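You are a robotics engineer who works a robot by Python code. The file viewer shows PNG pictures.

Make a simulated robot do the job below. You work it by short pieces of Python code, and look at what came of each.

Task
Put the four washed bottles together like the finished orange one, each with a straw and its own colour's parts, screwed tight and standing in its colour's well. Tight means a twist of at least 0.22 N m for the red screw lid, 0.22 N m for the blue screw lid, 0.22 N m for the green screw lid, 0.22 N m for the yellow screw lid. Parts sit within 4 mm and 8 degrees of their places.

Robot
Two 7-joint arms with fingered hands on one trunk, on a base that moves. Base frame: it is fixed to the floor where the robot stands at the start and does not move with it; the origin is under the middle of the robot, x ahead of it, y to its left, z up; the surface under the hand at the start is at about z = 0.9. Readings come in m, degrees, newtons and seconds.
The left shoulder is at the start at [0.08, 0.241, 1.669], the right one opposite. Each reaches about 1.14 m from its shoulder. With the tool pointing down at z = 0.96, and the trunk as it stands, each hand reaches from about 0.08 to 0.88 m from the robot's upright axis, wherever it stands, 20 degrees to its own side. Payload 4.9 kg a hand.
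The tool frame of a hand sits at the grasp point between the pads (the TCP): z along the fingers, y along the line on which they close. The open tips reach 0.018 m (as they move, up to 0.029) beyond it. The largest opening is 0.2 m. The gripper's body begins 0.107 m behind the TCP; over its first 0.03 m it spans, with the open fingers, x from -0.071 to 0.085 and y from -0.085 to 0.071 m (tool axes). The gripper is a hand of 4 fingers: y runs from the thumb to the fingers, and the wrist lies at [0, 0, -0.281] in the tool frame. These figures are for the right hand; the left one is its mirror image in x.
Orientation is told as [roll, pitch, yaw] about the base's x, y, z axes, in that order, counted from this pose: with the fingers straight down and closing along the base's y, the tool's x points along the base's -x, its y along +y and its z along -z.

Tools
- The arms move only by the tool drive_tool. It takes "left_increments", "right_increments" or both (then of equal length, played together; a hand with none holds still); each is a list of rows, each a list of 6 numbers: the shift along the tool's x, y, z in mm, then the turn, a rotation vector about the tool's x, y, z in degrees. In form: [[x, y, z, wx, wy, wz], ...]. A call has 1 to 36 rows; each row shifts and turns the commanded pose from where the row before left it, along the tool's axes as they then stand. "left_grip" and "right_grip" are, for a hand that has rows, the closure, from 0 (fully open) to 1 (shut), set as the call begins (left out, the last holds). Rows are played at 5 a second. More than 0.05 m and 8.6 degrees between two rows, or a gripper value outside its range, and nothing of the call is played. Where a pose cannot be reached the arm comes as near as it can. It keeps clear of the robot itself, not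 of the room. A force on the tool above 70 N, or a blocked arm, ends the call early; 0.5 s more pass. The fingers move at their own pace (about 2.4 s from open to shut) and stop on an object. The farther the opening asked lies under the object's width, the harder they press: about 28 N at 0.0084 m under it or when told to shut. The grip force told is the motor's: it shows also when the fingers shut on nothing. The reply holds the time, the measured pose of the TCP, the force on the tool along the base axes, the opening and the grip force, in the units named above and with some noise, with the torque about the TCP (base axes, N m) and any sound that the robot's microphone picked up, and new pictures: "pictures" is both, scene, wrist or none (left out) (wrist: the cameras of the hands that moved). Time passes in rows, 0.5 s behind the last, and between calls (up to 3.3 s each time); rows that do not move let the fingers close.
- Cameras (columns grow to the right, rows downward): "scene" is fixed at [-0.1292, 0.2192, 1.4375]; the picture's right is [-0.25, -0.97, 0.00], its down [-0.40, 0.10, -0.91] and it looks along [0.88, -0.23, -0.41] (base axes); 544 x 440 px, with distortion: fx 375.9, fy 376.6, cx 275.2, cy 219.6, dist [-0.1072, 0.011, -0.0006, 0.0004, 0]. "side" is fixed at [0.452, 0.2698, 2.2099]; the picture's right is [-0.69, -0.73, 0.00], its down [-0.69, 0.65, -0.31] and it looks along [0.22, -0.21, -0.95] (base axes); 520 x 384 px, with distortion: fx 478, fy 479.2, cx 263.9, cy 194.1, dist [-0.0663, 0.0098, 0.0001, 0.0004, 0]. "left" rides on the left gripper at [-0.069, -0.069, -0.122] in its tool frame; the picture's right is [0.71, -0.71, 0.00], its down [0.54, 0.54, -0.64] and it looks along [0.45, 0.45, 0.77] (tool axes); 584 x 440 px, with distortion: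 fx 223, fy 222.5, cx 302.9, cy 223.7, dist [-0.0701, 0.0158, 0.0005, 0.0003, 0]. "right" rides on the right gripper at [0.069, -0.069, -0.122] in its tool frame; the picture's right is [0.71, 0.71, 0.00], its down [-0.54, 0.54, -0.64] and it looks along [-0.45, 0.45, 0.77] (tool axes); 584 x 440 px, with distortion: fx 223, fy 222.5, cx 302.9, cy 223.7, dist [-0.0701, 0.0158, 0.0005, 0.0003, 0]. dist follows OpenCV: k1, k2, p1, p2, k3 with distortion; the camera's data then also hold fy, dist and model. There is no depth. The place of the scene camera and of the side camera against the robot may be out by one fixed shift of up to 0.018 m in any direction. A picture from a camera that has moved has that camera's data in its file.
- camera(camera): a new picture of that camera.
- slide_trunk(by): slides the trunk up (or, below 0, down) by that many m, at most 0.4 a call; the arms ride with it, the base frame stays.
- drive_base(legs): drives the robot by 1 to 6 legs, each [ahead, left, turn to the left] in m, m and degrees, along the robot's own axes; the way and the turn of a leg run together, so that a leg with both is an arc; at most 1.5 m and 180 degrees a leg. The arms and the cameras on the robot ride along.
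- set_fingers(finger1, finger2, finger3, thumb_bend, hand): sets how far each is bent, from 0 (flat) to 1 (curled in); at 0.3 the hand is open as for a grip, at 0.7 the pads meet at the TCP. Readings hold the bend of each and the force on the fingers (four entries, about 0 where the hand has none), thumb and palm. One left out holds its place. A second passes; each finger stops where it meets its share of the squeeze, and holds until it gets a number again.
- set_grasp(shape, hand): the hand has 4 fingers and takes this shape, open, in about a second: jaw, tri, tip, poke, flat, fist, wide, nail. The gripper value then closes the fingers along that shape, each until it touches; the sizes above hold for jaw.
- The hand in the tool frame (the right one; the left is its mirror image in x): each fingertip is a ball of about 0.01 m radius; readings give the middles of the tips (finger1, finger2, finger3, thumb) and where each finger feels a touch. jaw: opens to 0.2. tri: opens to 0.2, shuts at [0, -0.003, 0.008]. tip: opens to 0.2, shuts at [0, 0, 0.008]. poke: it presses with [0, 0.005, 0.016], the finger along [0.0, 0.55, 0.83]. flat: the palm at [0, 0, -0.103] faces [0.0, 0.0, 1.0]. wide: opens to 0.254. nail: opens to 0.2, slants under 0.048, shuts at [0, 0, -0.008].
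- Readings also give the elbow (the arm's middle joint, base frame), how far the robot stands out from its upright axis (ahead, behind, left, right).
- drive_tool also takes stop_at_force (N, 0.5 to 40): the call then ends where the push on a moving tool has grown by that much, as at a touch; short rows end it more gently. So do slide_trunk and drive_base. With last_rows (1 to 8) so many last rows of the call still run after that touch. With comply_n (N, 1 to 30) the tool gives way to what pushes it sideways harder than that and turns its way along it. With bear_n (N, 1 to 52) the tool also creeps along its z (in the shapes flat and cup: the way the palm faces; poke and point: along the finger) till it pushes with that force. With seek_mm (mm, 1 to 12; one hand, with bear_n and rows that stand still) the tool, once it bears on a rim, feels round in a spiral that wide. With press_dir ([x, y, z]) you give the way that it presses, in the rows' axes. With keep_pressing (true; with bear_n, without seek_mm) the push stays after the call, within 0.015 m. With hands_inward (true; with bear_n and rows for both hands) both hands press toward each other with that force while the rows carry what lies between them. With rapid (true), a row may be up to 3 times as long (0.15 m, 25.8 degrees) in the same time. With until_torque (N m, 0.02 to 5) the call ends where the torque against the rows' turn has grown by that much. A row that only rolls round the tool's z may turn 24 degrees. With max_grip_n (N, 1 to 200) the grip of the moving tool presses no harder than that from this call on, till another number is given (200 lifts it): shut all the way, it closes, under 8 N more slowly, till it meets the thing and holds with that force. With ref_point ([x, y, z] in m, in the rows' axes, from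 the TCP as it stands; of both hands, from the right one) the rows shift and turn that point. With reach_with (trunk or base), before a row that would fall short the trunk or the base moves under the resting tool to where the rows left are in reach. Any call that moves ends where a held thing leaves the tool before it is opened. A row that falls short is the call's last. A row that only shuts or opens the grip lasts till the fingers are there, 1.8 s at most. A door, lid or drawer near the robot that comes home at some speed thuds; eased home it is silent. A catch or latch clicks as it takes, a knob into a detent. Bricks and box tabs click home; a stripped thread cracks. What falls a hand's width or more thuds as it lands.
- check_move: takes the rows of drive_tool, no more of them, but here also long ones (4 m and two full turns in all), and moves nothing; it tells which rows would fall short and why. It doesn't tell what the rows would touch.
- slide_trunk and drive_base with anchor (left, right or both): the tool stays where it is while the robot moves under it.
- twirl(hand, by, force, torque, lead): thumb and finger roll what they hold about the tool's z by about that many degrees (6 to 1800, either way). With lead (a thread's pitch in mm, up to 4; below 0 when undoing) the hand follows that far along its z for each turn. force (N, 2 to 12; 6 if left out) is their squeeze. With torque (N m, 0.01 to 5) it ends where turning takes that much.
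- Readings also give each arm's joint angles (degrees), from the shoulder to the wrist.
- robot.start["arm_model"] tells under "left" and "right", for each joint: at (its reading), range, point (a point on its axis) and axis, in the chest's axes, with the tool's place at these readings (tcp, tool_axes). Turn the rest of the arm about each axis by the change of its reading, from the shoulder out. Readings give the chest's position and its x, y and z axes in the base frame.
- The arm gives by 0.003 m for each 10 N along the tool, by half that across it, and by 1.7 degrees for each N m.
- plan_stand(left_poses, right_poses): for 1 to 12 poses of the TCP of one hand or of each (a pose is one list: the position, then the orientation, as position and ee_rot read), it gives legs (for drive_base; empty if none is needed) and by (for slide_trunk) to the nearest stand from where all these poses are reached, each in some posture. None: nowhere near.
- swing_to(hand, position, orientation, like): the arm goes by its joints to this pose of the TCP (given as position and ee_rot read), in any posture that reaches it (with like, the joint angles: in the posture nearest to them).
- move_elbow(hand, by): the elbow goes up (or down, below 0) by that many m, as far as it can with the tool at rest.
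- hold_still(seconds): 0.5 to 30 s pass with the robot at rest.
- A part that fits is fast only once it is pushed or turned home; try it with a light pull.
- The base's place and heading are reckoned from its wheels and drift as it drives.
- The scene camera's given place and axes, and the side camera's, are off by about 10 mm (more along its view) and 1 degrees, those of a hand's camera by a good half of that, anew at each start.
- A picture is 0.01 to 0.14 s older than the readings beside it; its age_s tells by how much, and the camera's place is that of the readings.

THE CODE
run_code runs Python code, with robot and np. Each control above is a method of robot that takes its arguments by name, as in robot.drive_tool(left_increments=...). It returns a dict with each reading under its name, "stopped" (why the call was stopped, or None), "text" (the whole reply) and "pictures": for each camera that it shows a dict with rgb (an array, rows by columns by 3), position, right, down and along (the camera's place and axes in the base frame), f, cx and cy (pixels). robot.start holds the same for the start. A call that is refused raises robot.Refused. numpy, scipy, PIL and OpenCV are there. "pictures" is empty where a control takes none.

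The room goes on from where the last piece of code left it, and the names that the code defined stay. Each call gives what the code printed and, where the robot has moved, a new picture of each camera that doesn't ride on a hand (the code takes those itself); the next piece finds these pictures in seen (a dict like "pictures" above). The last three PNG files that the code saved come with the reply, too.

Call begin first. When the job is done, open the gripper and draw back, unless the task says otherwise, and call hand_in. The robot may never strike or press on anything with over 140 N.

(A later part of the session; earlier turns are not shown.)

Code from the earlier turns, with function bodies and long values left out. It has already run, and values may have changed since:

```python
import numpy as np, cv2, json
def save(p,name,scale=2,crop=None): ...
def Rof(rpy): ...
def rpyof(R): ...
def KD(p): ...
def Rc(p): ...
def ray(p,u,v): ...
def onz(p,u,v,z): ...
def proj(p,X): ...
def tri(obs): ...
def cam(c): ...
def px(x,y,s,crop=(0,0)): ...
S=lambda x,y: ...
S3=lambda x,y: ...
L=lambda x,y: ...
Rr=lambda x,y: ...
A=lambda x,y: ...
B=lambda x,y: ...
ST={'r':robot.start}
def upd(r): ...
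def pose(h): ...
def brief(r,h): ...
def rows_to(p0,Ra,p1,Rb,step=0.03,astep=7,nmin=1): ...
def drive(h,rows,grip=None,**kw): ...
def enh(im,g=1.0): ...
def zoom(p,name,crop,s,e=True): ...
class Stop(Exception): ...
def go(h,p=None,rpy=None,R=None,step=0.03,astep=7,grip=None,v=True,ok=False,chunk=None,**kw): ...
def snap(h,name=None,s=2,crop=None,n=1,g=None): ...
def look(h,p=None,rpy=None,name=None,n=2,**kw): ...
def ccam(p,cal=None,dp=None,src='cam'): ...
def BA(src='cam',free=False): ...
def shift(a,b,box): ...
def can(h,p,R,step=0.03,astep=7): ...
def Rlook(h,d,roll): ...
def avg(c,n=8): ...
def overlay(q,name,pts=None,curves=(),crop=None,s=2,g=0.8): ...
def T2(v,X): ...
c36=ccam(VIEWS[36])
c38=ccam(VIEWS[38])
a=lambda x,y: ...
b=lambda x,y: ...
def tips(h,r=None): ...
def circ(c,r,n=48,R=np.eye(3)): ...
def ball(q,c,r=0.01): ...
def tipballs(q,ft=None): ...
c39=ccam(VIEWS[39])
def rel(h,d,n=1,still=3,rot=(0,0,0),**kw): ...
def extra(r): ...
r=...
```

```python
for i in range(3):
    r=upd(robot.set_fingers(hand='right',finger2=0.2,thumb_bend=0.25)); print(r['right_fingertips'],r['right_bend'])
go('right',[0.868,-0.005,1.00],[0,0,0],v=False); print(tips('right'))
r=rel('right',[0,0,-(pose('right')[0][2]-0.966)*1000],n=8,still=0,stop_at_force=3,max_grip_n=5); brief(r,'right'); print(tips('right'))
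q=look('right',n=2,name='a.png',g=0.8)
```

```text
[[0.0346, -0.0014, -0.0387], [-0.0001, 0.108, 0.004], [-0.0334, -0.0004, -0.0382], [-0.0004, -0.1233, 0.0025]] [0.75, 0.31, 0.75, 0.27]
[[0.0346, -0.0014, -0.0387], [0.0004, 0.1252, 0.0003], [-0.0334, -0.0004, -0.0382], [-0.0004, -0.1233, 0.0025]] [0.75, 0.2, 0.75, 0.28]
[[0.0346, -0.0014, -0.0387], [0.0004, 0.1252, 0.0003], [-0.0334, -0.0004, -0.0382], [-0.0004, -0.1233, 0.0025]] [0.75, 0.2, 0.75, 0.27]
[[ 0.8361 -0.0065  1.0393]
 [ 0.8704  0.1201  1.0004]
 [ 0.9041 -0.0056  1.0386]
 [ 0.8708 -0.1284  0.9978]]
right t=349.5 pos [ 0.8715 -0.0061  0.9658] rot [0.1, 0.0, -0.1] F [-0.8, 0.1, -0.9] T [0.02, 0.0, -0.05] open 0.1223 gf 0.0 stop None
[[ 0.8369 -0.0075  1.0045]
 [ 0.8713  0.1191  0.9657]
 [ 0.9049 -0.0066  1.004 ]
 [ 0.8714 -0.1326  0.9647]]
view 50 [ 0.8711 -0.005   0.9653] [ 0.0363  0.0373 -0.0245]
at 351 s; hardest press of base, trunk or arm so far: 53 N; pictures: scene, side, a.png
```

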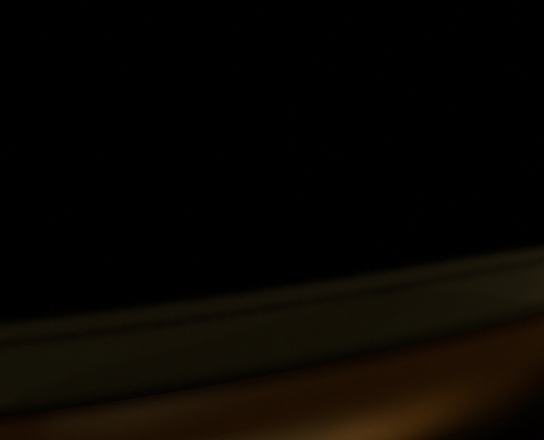

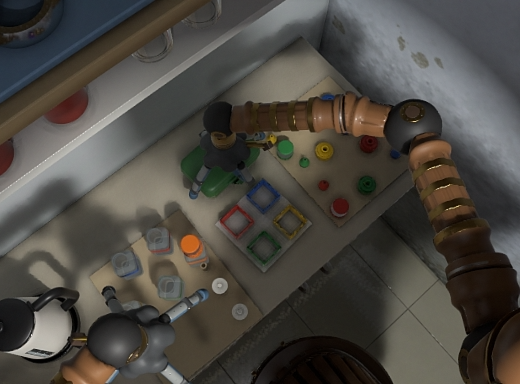

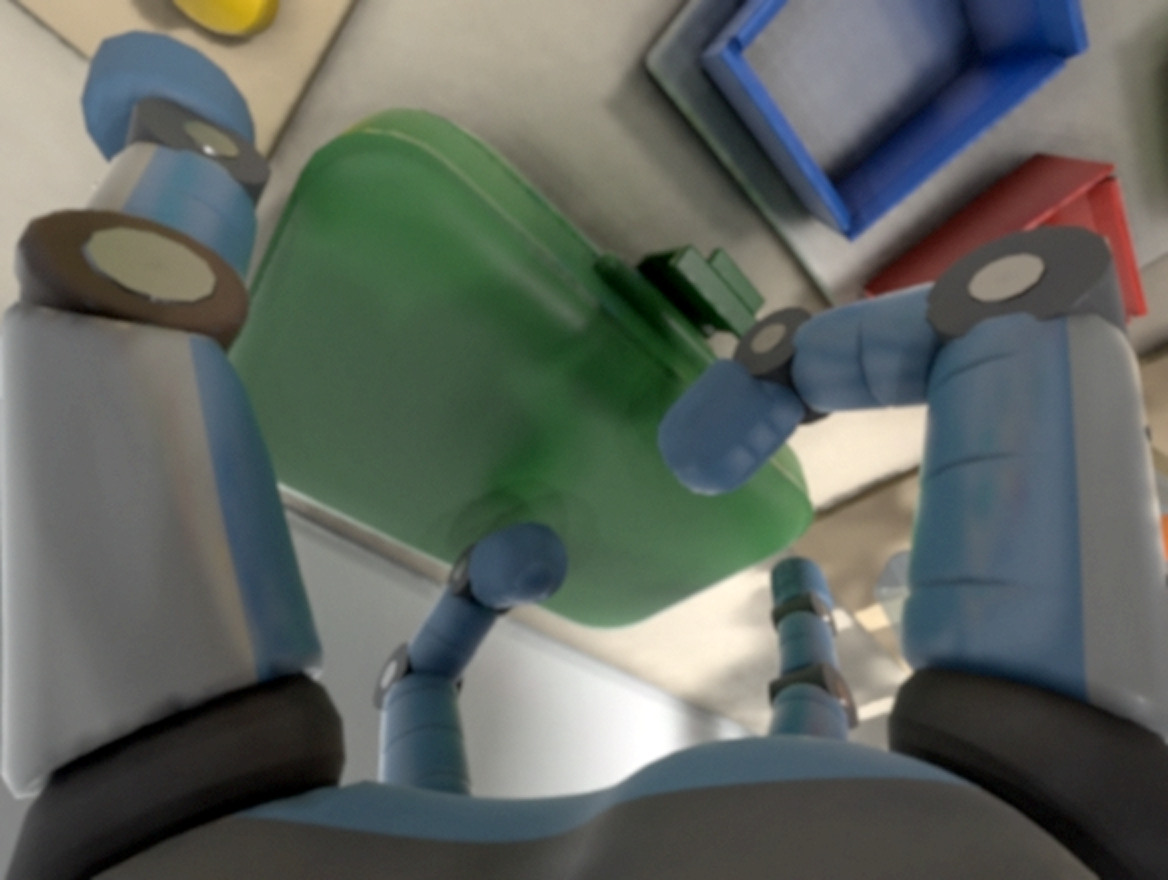

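```python
for i in range(3):
    r=upd(robot.set_fingers(hand='right',finger2=0.42,thumb_bend=0.42)); print(r['right_fingertips'][1::2],r['right_bend'],r['right_finger forces'],r['right_ft_force'],extra(r))
    if min(r['right_finger forces'][1],r['right_finger forces'][4])>2: break
print(tips('right'))
```

```text
[[-0.0001, 0.1134, 0.0074], [0.0001, -0.1185, 0.0048]] [0.75, 0.28, 0.75, 0.31] [0.0, 0.1, 0.1, 0.1, 0.0, 0.0] [-0.3, -0.7, -0.2] []
[[0.0003, 0.1099, 0.0085], [0.0003, -0.1145, 0.0068]] [0.75, 0.3, 0.75, 0.32] [0.1, 2.7, 0.1, 0.0, 3.9, 0.0] [0.4, -1.0, 1.7] ['right_touch: [-, [0.0004, 0.102, 0.0055], -, [0.0003, -0.0987, -0.0083]]']
[[ 0.8364 -0.0071  1.006 ]
 [ 0.8709  0.1041  0.9586]
 [ 0.9044 -0.0062  1.0055]
 [ 0.8705 -0.1203  0.9607]]
at 353 s; hardest press of base, trunk or arm so far: 53 N; pictures: scene, side
```

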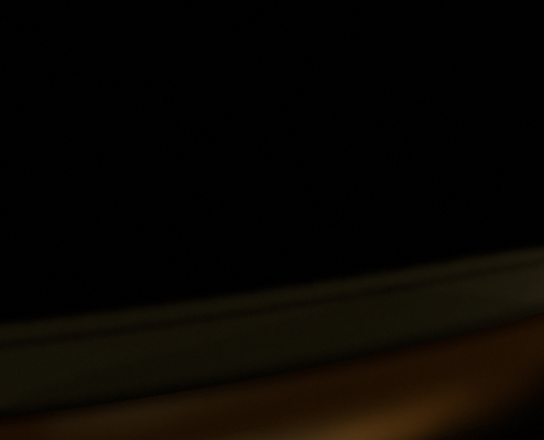

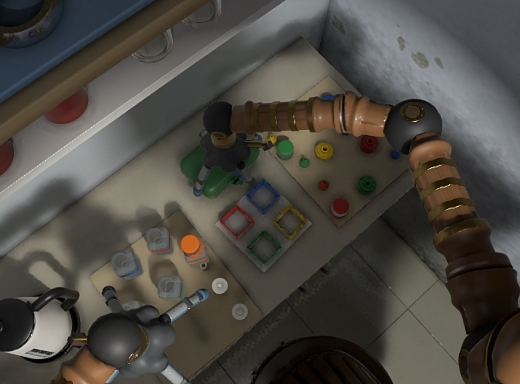

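```python
HX,HZ=0.974,0.947
t0=pose('right')[0].copy(); pin=np.array([0.8705,0.963]); 
def arcpt(a):
    v=pin-[HX,HZ];c,s_=np.cos(np.radians(a)),np.sin(np.radians(a))
    return np.array([HX+c*v[0]+s_*v[1],HZ-s_*v[0]+c*v[1]])
ANG=0
def arc(a1,n,**kw):
    global ANG
    t,R=pose('right');rows=[]
    As=np.linspace(ANG,a1,n+1)
    for a,b in zip(As[:-1],As[1:]):
        d=(arcpt(b)-arcpt(a))*1000; rows.append(list(map(float,R.T@[d[0],0,d[1]]))+[0,0,0])
    r=drive('right',rows+[[0]*6]*3,**kw);ANG=a1
    print(a1,r['right_position'],r.get('right_mean force'),r['right_finger forces'],extra(r),r['stopped']);return r
arc(3,3);arc(6,3);arc(10,3)
q=look('right',n=2,name='a.png',g=0.8)
```

```text
3 [0.8712, -0.0054, 0.9712] [0.41, 0.49, -0.89] [0.1, 3.1, 0.0, 0.0, 3.0, 0.0] ['right_touch: [-, [0.0004, 0.1021, 0.0085], -, [0.0004, -0.0992, -0.0074]]'] None
6 [0.8729, -0.0048, 0.9761] [0.55, 0.09, -0.66] [0.1, 2.7, 0.1, 0.0, 3.0, 0.0] ['right_touch: [-, [-0.0003, 0.1023, 0.0059], -, [0.0008, -0.0995, -0.0074]]'] None
10 [0.8738, -0.0052, 0.9839] [-0.06, -0.15, -0.45] [0.0, 2.6, 0.0, 0.1, 2.9, 0.0] ['right_touch: [-, [0.0, 0.1021, 0.0075], -, [0.0018, -0.0992, -0.0065]]'] None
view 51 [ 0.8735 -0.0048  0.983 ] [-0.2097  0.0862 -0.0897]
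at 358 s; hardest press of base, trunk or arm so far: 53 N; pictures: scene, side, a.png
```

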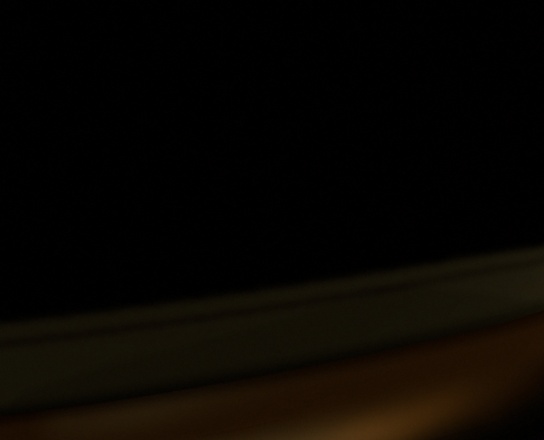

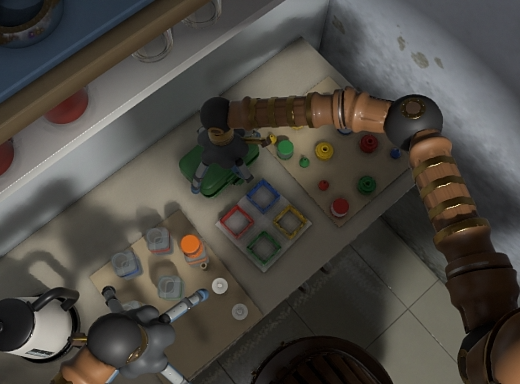

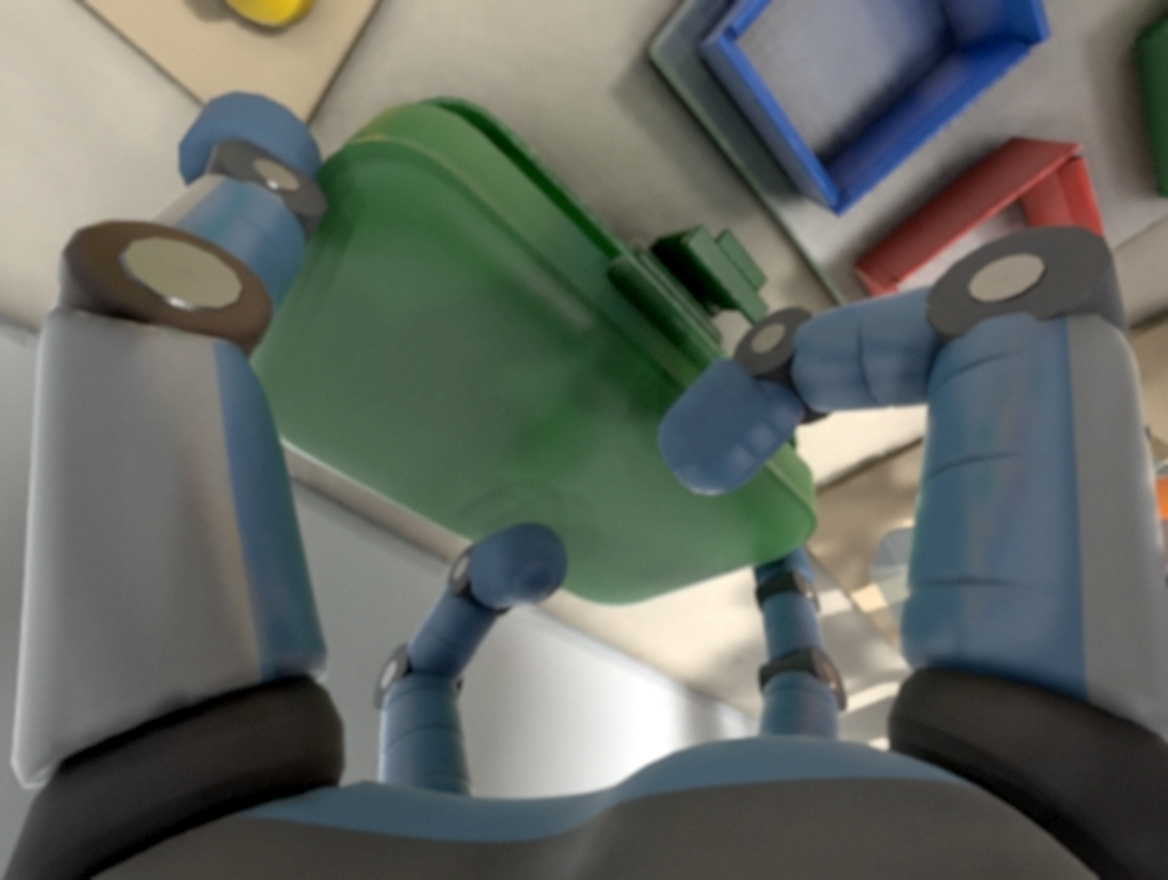

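```python
for a in (20,30,40,50):
    r=arc(a,5)
    if np.linalg.norm(r['right_mean force'])>4 or min(r['right_finger forces'][1],r['right_finger forces'][4])<1: break
q=look('right',n=3,name='a.png',g=0.7)
```

```text
20 [0.8826, -0.0047, 1.0] [-0.07, 0.38, -0.52] [0.1, 2.8, 0.0, 0.0, 2.6, 0.0] ['right_touch: [-, [0.0002, 0.1023, 0.0066], -, [0.0008, -0.0989, -0.0053]]'] None
30 [0.891, -0.0036, 1.0168] [0.37, -0.67, -0.78] [0.1, 2.4, 0.0, 0.1, 2.4, 0.0] ['right_touch: [-, [0.0011, 0.1026, 0.0067], -, [0.0008, -0.0986, -0.0063]]'] None
40 [0.9029, -0.0059, 1.0289] [0.05, 0.43, -1.0] [0.1, 2.4, 0.0, 0.0, 2.0, 0.1] ['right_touch: [-, [0.0021, 0.1007, 0.0071], -, [0.0016, -0.099, -0.0043]]'] None
50 [0.9179, -0.0041, 1.039] [-0.3, -0.3, -0.01] [0.0, 1.9, 0.0, 0.1, 1.8, 0.0] ['right_touch: [-, [0.0014, 0.1012, 0.0072], -, [0.0031, -0.1002, -0.0032]]'] None
view 52 [ 0.9181 -0.0044  1.0395] [-0.1107  0.1232 -0.0255]
at 366 s; hardest press of base, trunk or arm so far: 53 N; pictures: scene, side, a.png
```

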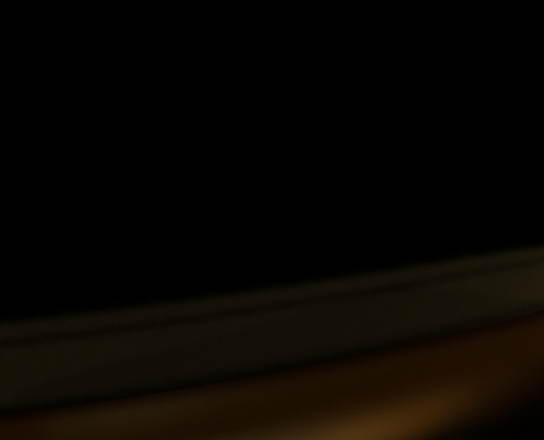

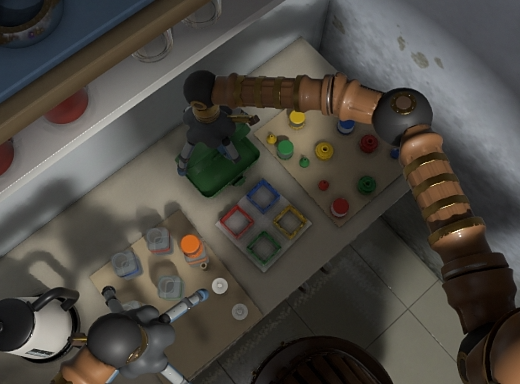

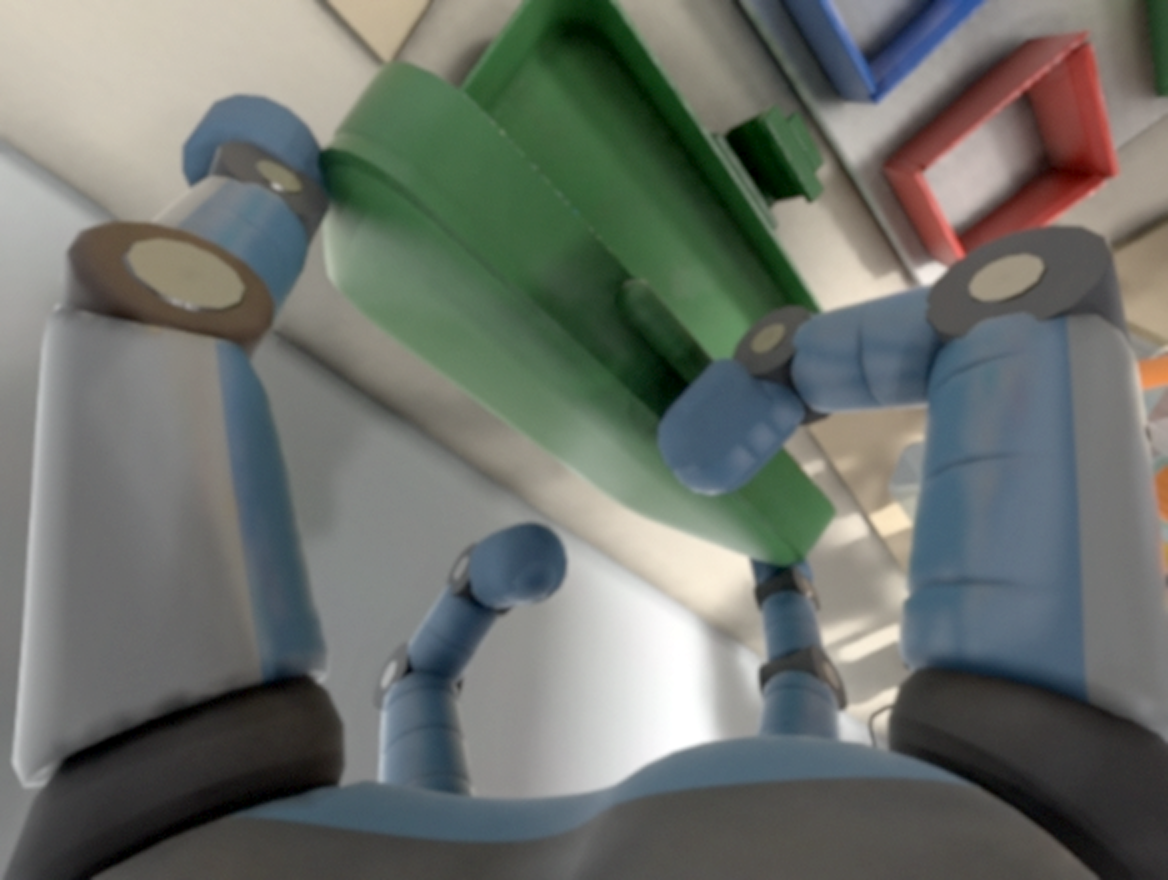

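```python
go('left',[0.62,0.25,1.16],[0,0,140],v=False)
q=look('left',[0.65,0.10,1.13],[0,0,190],n=6); save(enh(q['rgb'],0.6),'a.png',2); zoom(q,'b.png',(220,170,420,330),5)
print(ST['r']['right_finger forces'])
```

```text
left hand would fall short: row 8 (row 8: joint 2, 7 at its end (1 is at the shoulder); short by 0.009 m and 3.0 degrees; another posture of the arm reaches the last pose; with reach_with the robot looks for a place from which the rows are in reach)
left fingertips at the last pose, as now bent (base frame): [[0.513, 0.077, 1.141], [0.673, -0.035, 1.141], [0.785, 0.125, 1.141], [0.625, 0.236, 1.144]]
Traceback (most recent call last):
  File "code56", line 3, in <module>
    q=look('left',[0.65,0.10,1.13],[0,0,190],n=6); save(enh(q['rgb'],0.6),'a.png',2); zoom(q,'b.png',(220,170,420,330),5)
  File "code23", line 4, in look
    if p is not None or rpy is not None: go(h,p,rpy,v=False)
                                         ~~^^^^^^^^^^^^^^^^^
  File "code15", line 10, in go
    if 'every row is in reach' not in c['text']: print(c['text']); raise Stop('reach')
                                                                   ^^^^^^^^^^^^^^^^^^^
Stop: reach
at 368 s; hardest press of base, trunk or arm so far: 53 N; pictures: scene, side
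```

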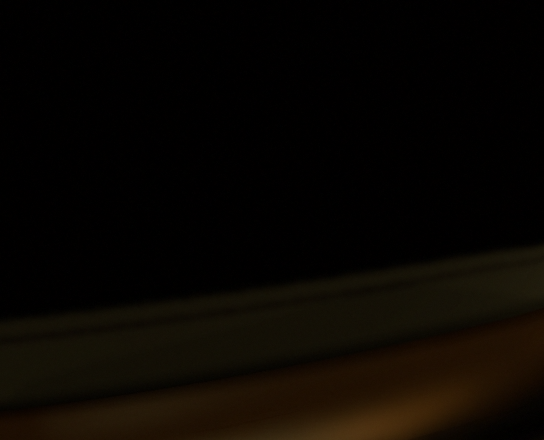

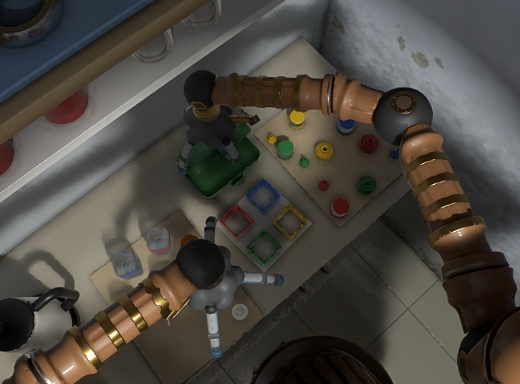

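```python
q=look('left',[0.67,0.11,1.12],[0,0,178],n=6); save(enh(q['rgb'],0.6),'a.png',2); zoom(q,'b.png',(240,170,440,330),5)
print(ST['r']['right_finger forces'])
```

```text
view 53 [0.6693 0.1109 1.1208] [ -0.1938  -0.0674 177.9462]
[0.1, 1.7, 0.1, 0.0, 1.7, 0.0]
at 372 s; hardest press of base, trunk or arm so far: 53 N; pictures: scene, side, a.png, b.png
```

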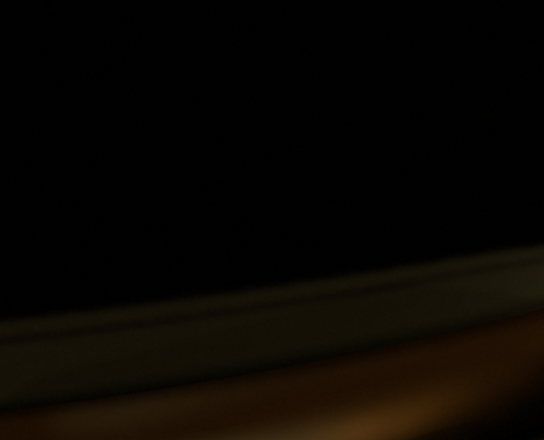

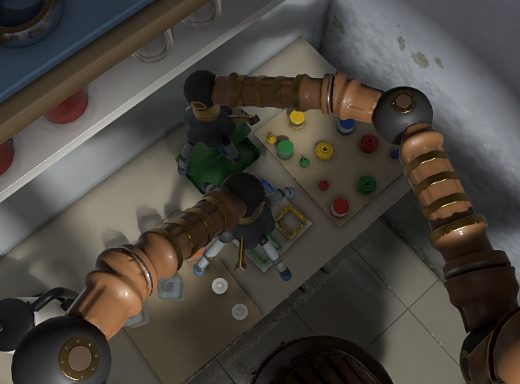

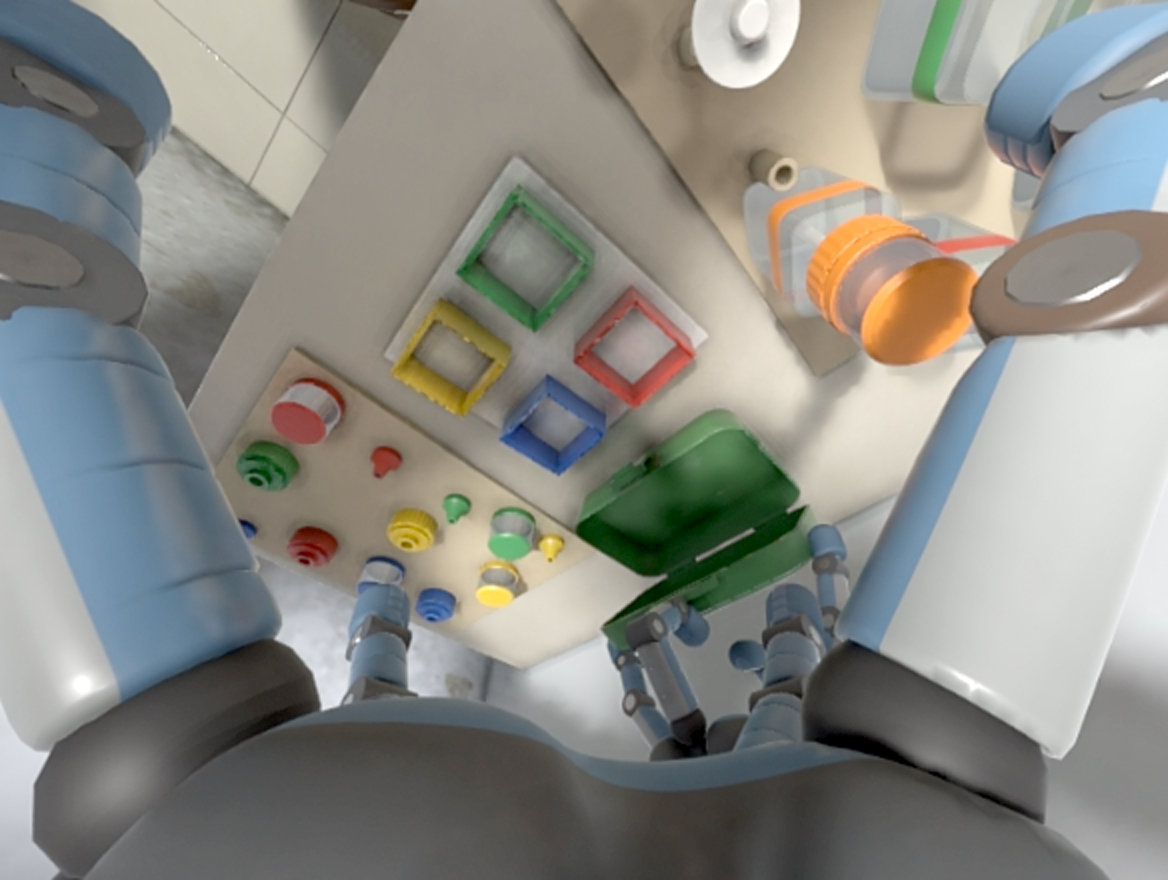

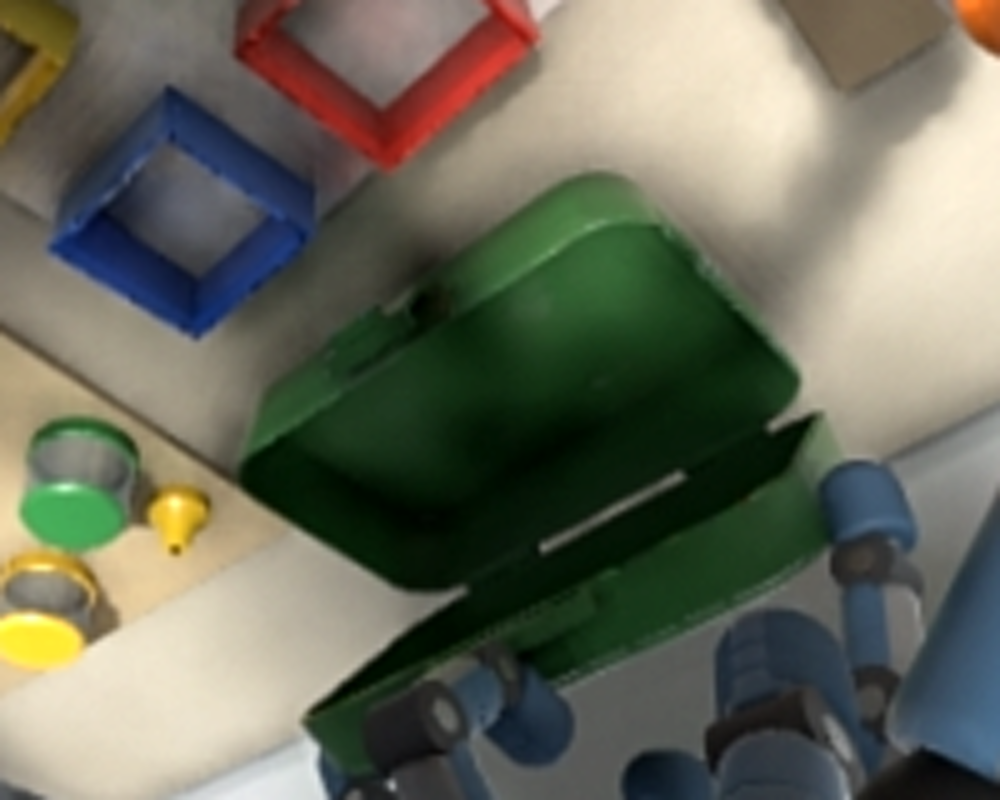

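```python
go('left',[0.62,0.30,1.17],[0,0,120],v=False)
go('left',[0.62,0.44,1.18],[0,0,90],v=False)
for a in (35,20,8,2,0):
    r=arc(a,6 if a>5 else 3)
    if np.linalg.norm(r['right_mean force'])>4: break
for i in range(2): r=upd(robot.set_fingers(hand='right',finger2=0.2,thumb_bend=0.25))
print(r['right_fingertips'],extra(r))
q=look('right',n=2,name='a.png',g=0.7)
```

```text
35 [0.8967, -0.0043, 1.021] [-0.68, 0.14, 0.21] [0.1, 1.8, 0.0, 0.0, 1.5, 0.1] ['right_touch: [-, [0.002, 0.0999, 0.0092], -, [0.0004, -0.0999, 0.0011]]'] None
20 [0.8817, -0.0046, 0.9997] [-0.13, -0.31, -0.49] [0.0, 2.2, 0.0, 0.1, 2.4, 0.0] ['right_touch: [-, [0.0007, 0.0998, 0.0083], -, [-0.0003, -0.0986, 0.002]]'] None
8 [0.8742, -0.004, 0.9792] [0.06, -0.58, -0.85] [0.0, 1.8, 0.0, 0.1, 2.3, 0.1] ['right_touch: [-, [0.0008, 0.1004, 0.009], -, [-0.0005, -0.0988, 0.0035]]'] None
2 [0.8711, -0.0048, 0.9728] [1.32, -0.97, 5.53] [0.1, 2.3, 0.1, 0.1, 3.9, 0.0] ['right_touch: [-, [-0.0004, 0.101, 0.0086], -, [0.0008, -0.0999, -0.001]]', 'heard: click'] None
[[0.0346, -0.0014, -0.0387], [0.0001, 0.1229, 0.0009], [-0.0334, -0.0004, -0.0382], [-0.0003, -0.1271, 0.0011]] []
view 54 [ 0.8698 -0.0046  0.9708] [-0.0522  0.0278 -0.1343]
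at 387 s; hardest press of base, trunk or arm so far: 53 N; pictures: scene, side, a.png
```

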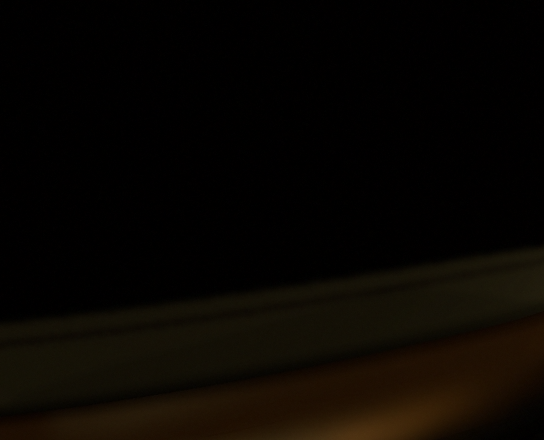

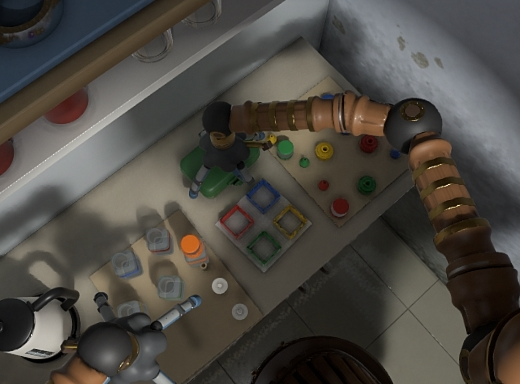

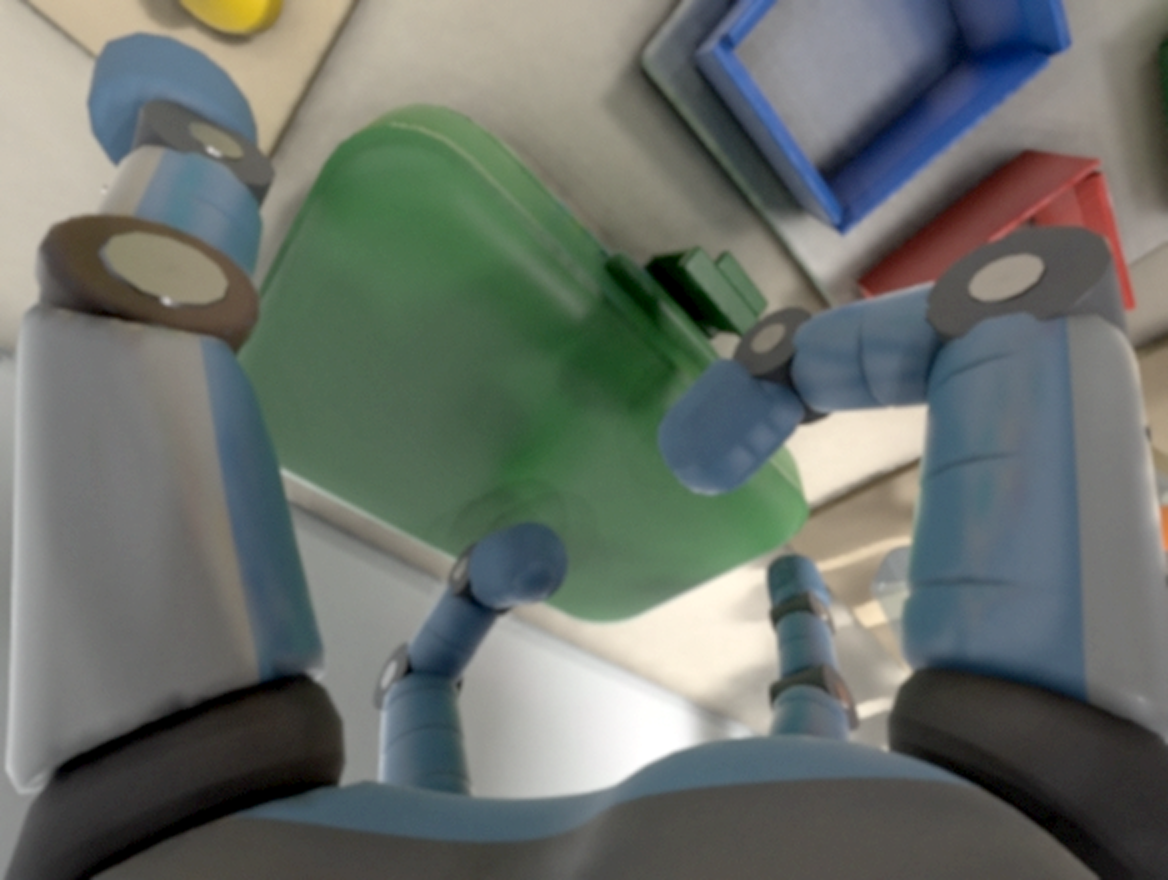

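```python
go('right',[0.868,-0.005,1.05],v=False)
upd(robot.set_grasp(shape='poke',hand='right')); upd(robot.hold_still(seconds=2))
go('right',[0.785,-0.005,1.02],[0,0,-45],v=False)
go('right',[0.785,-0.005,0.98],v=False)
r=rel('right',[0,0,-(tips('right')[3][2]-0.958)*1000],n=7,still=0,stop_at_force=2.5); print(tips('right')[3],r['stopped'])
for i in range(12):
    r=rel('right',[2,0,0.2],still=2); print(tips('right')[3],r['right_mean force'],extra(r))
    if np.linalg.norm(r['right_mean force'])>3 or 'click' in r['text']: break
```

```text
[ 0.7862 -0.0047  0.9571] None
[ 0.7881 -0.0046  0.9569] [0.18, 0.22, -0.04] []
[ 0.7901 -0.0048  0.9582] [-0.34, 0.17, 0.12] []
[ 0.7926 -0.0055  0.9587] [0.0, -0.13, 0.23] []
[ 0.7948 -0.004   0.9591] [0.06, 0.19, 0.22] []
[ 0.7947 -0.0036  0.9585] [-0.3, -0.16, -0.45] []
[ 0.798  -0.0046  0.9588] [0.18, -0.24, -0.39] []
[ 0.8004 -0.0046  0.9603] [-0.44, 0.38, 0.12] []
[ 0.8041 -0.0043  0.9607] [-0.05, -0.01, -0.1] []
[ 0.8041 -0.0049  0.961 ] [-0.46, -0.03, 0.12] ['right_touch: [-, -, -, [-0.0046, 0.0012, 0.017]]']
[ 0.8064 -0.003   0.9617] [-1.1, -0.28, 0.9] ['right_touch: [-, -, -, [-0.0031, 0.0026, 0.0168]]']
[ 0.8071 -0.005   0.9605] [-0.73, 0.39, 1.07] ['right_touch: [-, -, -, [-0.0044, 0.0015, 0.0169]]']
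[ 0.8078 -0.0042  0.9602] [-0.29, -0.34, 0.68] ['right_touch: [-, -, -, [-0.0036, 0.0019, 0.0163]]']
at 404 s; hardest press of base, trunk or arm so far: 53 N; pictures: scene, side
```

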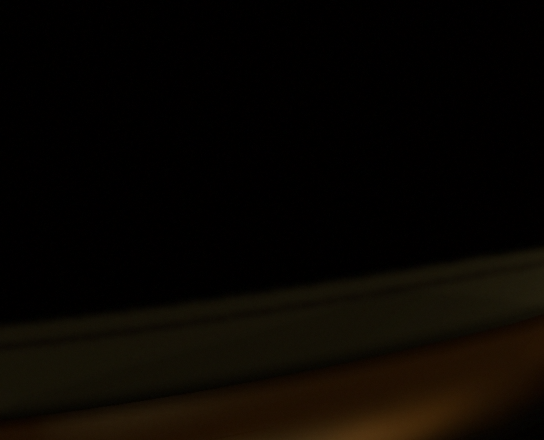

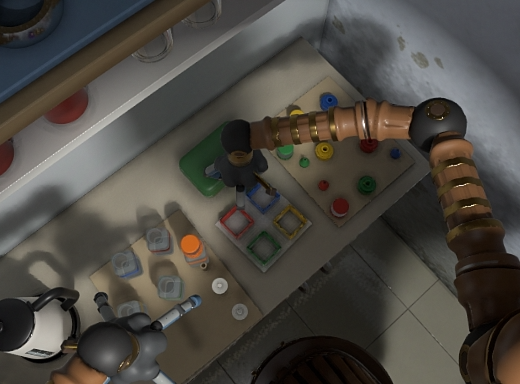

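```python
rel('right',[-12,0,6],n=3,still=0)
go('right',[0.79,0.01,1.01],v=False)
q=look('right',[0.80,0.025,1.01],[0,0,45],n=4); zoom(q,'b.png',(200,60,400,260),5)
cq=ccam(q)
```

```text
view 55 [0.8012 0.0257 1.0096] [ 0.2034  0.1602 44.9087]
at 411 s; hardest press of base, trunk or arm so far: 53 N; pictures: scene, side, b.png
```

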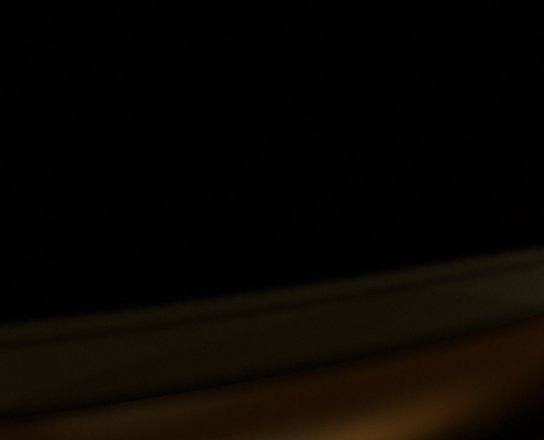

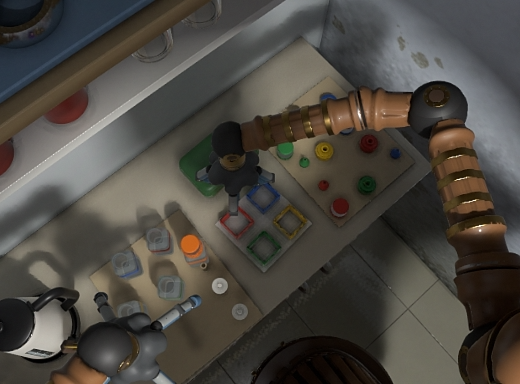

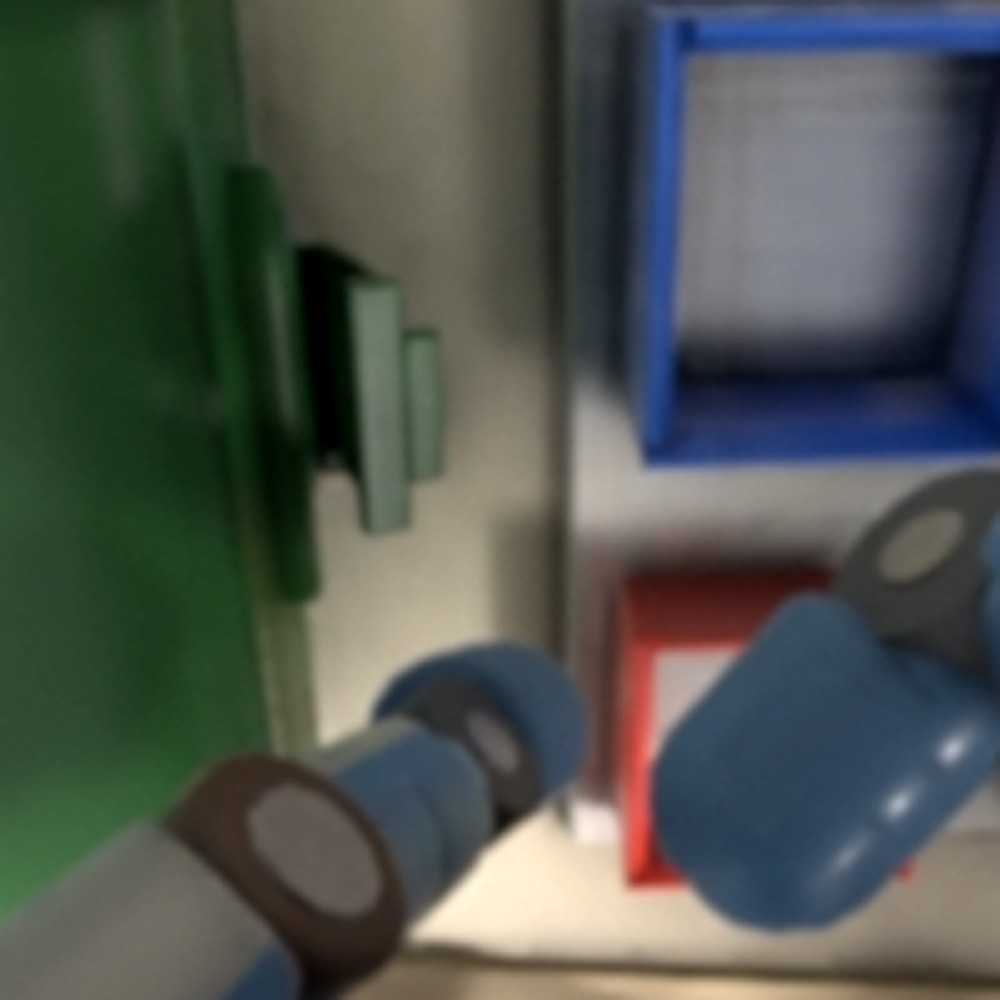

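```python
print(onz(cq,*px(441,405,5,(200,60)),0.949),onz(cq,*px(290,400,5,(200,60)),0.949))
go('right',[0.84,0.0,1.06],[0,0,-20],v=False)
go('right',[0.892,-0.002,1.04],[0,0,-90],v=False)
for i in range(6):
    r=upd(robot.set_fingers(hand='right',finger2=0.30,thumb_bend=0.34))
print(r['right_fingertips'],r['right_bend']); print(tips('right'))
```

```text
[ 0.8124 -0.0034  0.949 ] [ 0.8364 -0.0046  0.949 ]
[[0.0346, -0.0014, -0.0387], [-0.0004, 0.0477, -0.0134], [-0.0334, -0.0004, -0.0382], [-0.0006, -0.0798, 0.0134]] [0.75, 0.59, 0.75, 0.49]
[[ 0.8914  0.033   1.0788]
 [ 0.9404 -0.002   1.0533]
 [ 0.8925 -0.035   1.0785]
 [ 0.8127 -0.0025  1.0274]]
at 424 s; hardest press of base, trunk or arm so far: 53 N; pictures: scene, side
```

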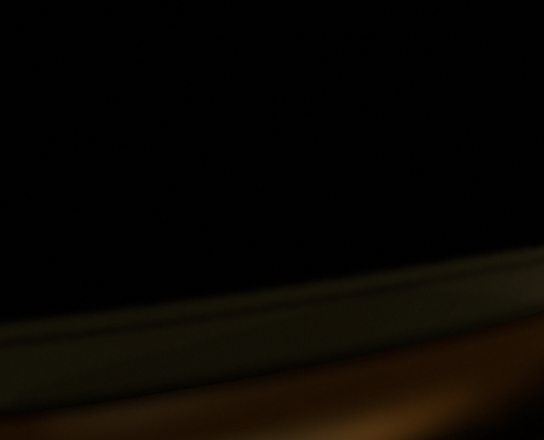

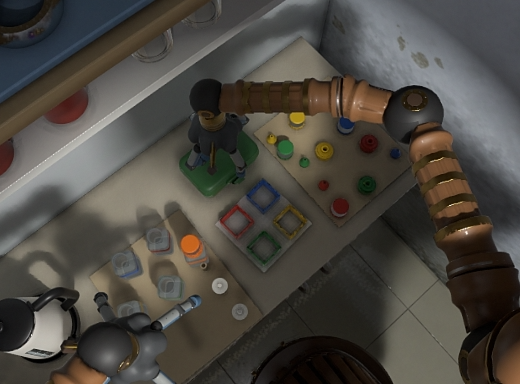

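```python
drive('right',[[0]*6],max_grip_n=12)
for i in range(10):
    r=upd(robot.set_fingers(hand='right',finger2=0.30,thumb_bend=0.36))
    if r['right_fingertips'][1][1]>0.105 and r['right_fingertips'][3][1]<-0.098: break
print(i,r['right_fingertips'],r['right_bend']); print(tips('right'))
```

```text
6 [[0.0346, -0.0014, -0.0387], [0.0007, 0.1094, 0.0088], [-0.0334, -0.0004, -0.0382], [0.0004, -0.0987, 0.0075]] [0.75, 0.3, 0.75, 0.37]
[[ 0.8913  0.033   1.0788]
 [ 1.0018 -0.0008  1.0306]
 [ 0.8924 -0.035   1.0785]
 [ 0.7937 -0.0015  1.0334]]
at 434 s; hardest press of base, trunk or arm so far: 53 N; pictures: scene, side
```

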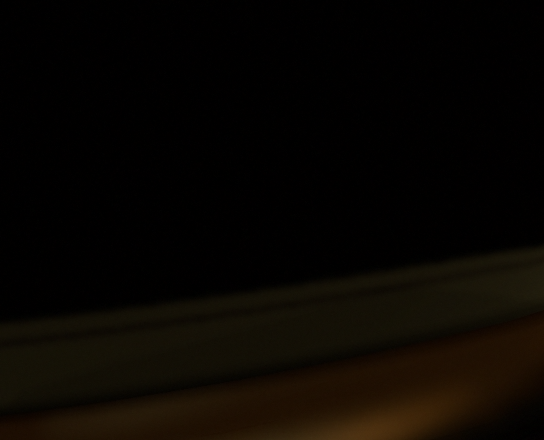

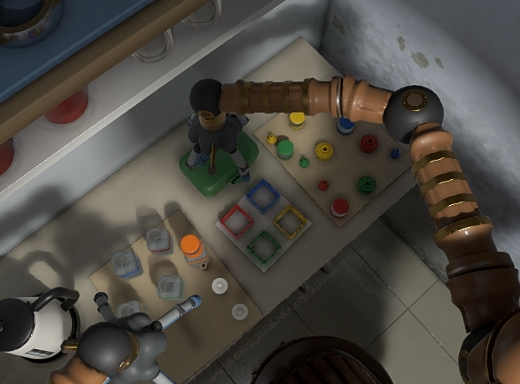

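```python
go('right',[0.892,-0.002,1.0],v=False)
r=rel('right',[0,0,-(pose('right')[0][2]-0.958)*1000],n=10,still=0,stop_at_force=2.5,max_grip_n=9); print(r['stopped'],tips('right'))
if not r['stopped']:
  for i in range(5):
    r=upd(robot.set_fingers(hand='right',finger2=0.5,thumb_bend=0.55)); print(tips('right')[1::2].ravel(),r['right_finger forces'],r['right_ft_force'],extra(r))
    if min(r['right_finger forces'][1],r['right_finger forces'][4])>4.5: break
q=look('right',n=2,name='a.png',g=0.7)
```

```text
None [[ 0.8907  0.0324  0.9941]
 [ 1.0013 -0.0011  0.9459]
 [ 0.892  -0.0356  0.9938]
 [ 0.7932 -0.0024  0.9487]]
[ 0.9902 -0.0025  0.9432  0.8225 -0.0022  0.9445] [1.2, 5.3, 0.3, 0.1, 6.2, 0.2] [0.2, 0.0, -0.2] ['right_touch: [[0.0588, 0.0006, -0.0192], [0.0003, 0.0906, 0.011], [-0.0591, 0.0003, -0.0191], [-0.0002, -0.0633, 0.0]]', 'heard: click']
view 56 [ 0.8916 -0.0017  0.9547] [ -0.2819  -0.2827 -89.8391]
at 439 s; hardest press of base, trunk or arm so far: 53 N; pictures: scene, side, a.png
```

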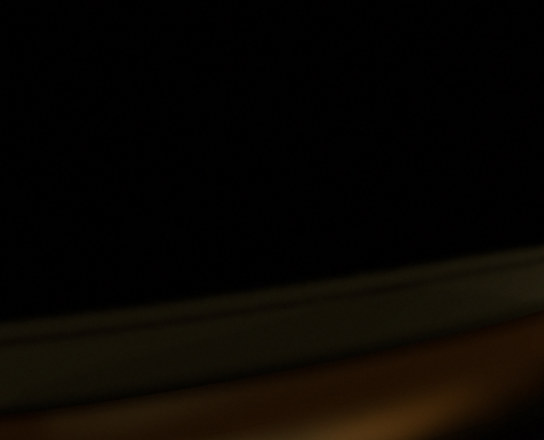

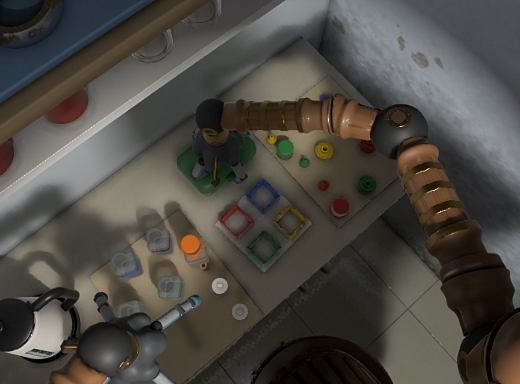

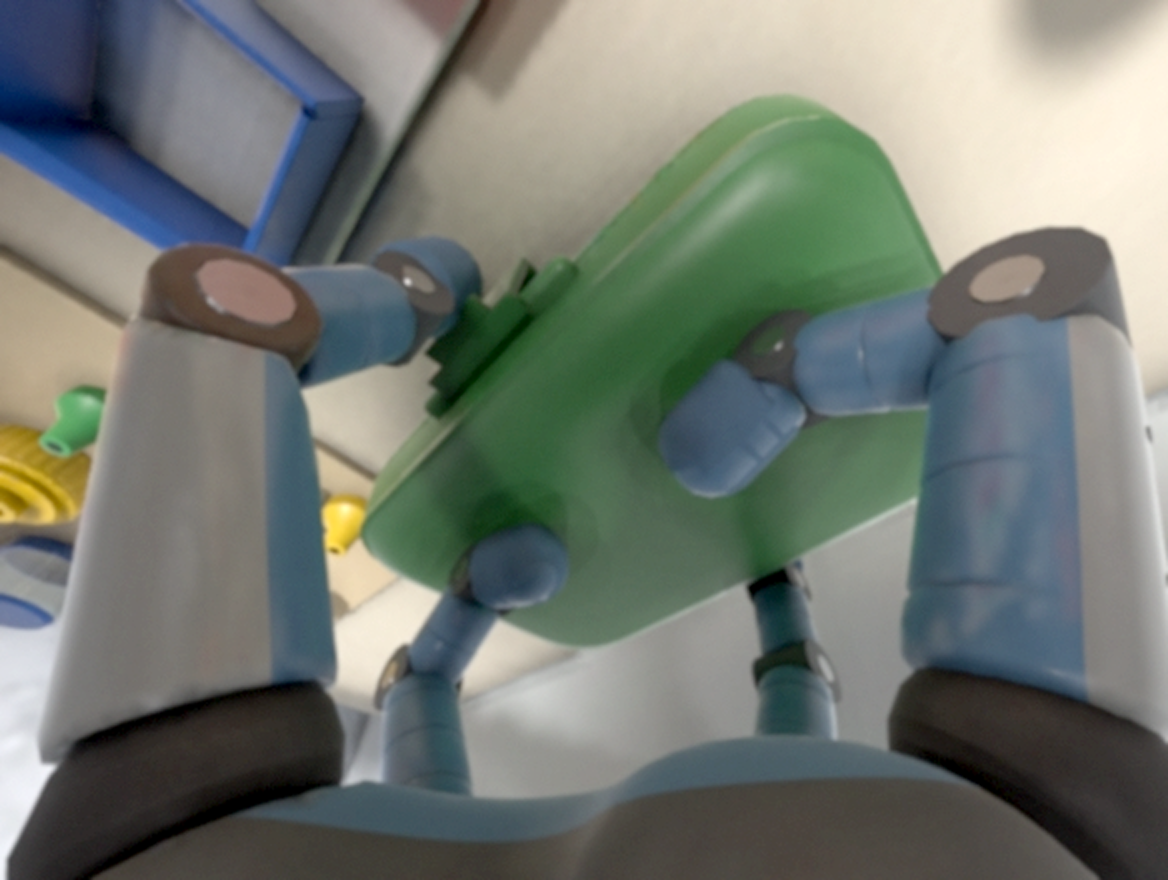

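```python
r=rel('right',[-10,-2,0],n=4); print(r['right_mean force'])
for i in range(2): r=upd(robot.set_fingers(hand='right',finger2=0.31,thumb_bend=0.43)); print(tips('right')[1::2].ravel(),r['right_finger forces'])
r=rel('right',[0,0,30],n=6,still=0,stop_at_force=3); print(r['stopped'])
go('right',[0.88,0.0,1.06],v=False)
upd(robot.set_grasp(shape='wide',hand='right'))
go('right',[0.80,0.0,1.08],[0,0,0],v=False)
q=look('right',[0.84,0.0,1.03],[0,0,45],n=4); save(enh(q['rgb'],0.7),'b.png',2)
```

```text
[-0.24, -0.06, -0.03]
[ 0.9866 -0.0042  0.947   0.7985 -0.0052  0.9474] [0.3, 0.0, 0.0, 0.0, 0.1, 0.0]
[ 0.9898 -0.0036  0.9487  0.8046 -0.0044  0.9493] [0.2, 0.1, 0.0, 0.0, 0.1, 0.0]
None
view 57 [ 0.8404 -0.0011  1.0291] [ 0.154   0.1177 44.5627]
at 453 s; hardest press of base, trunk or arm so far: 53 N; pictures: scene, side, b.png
```

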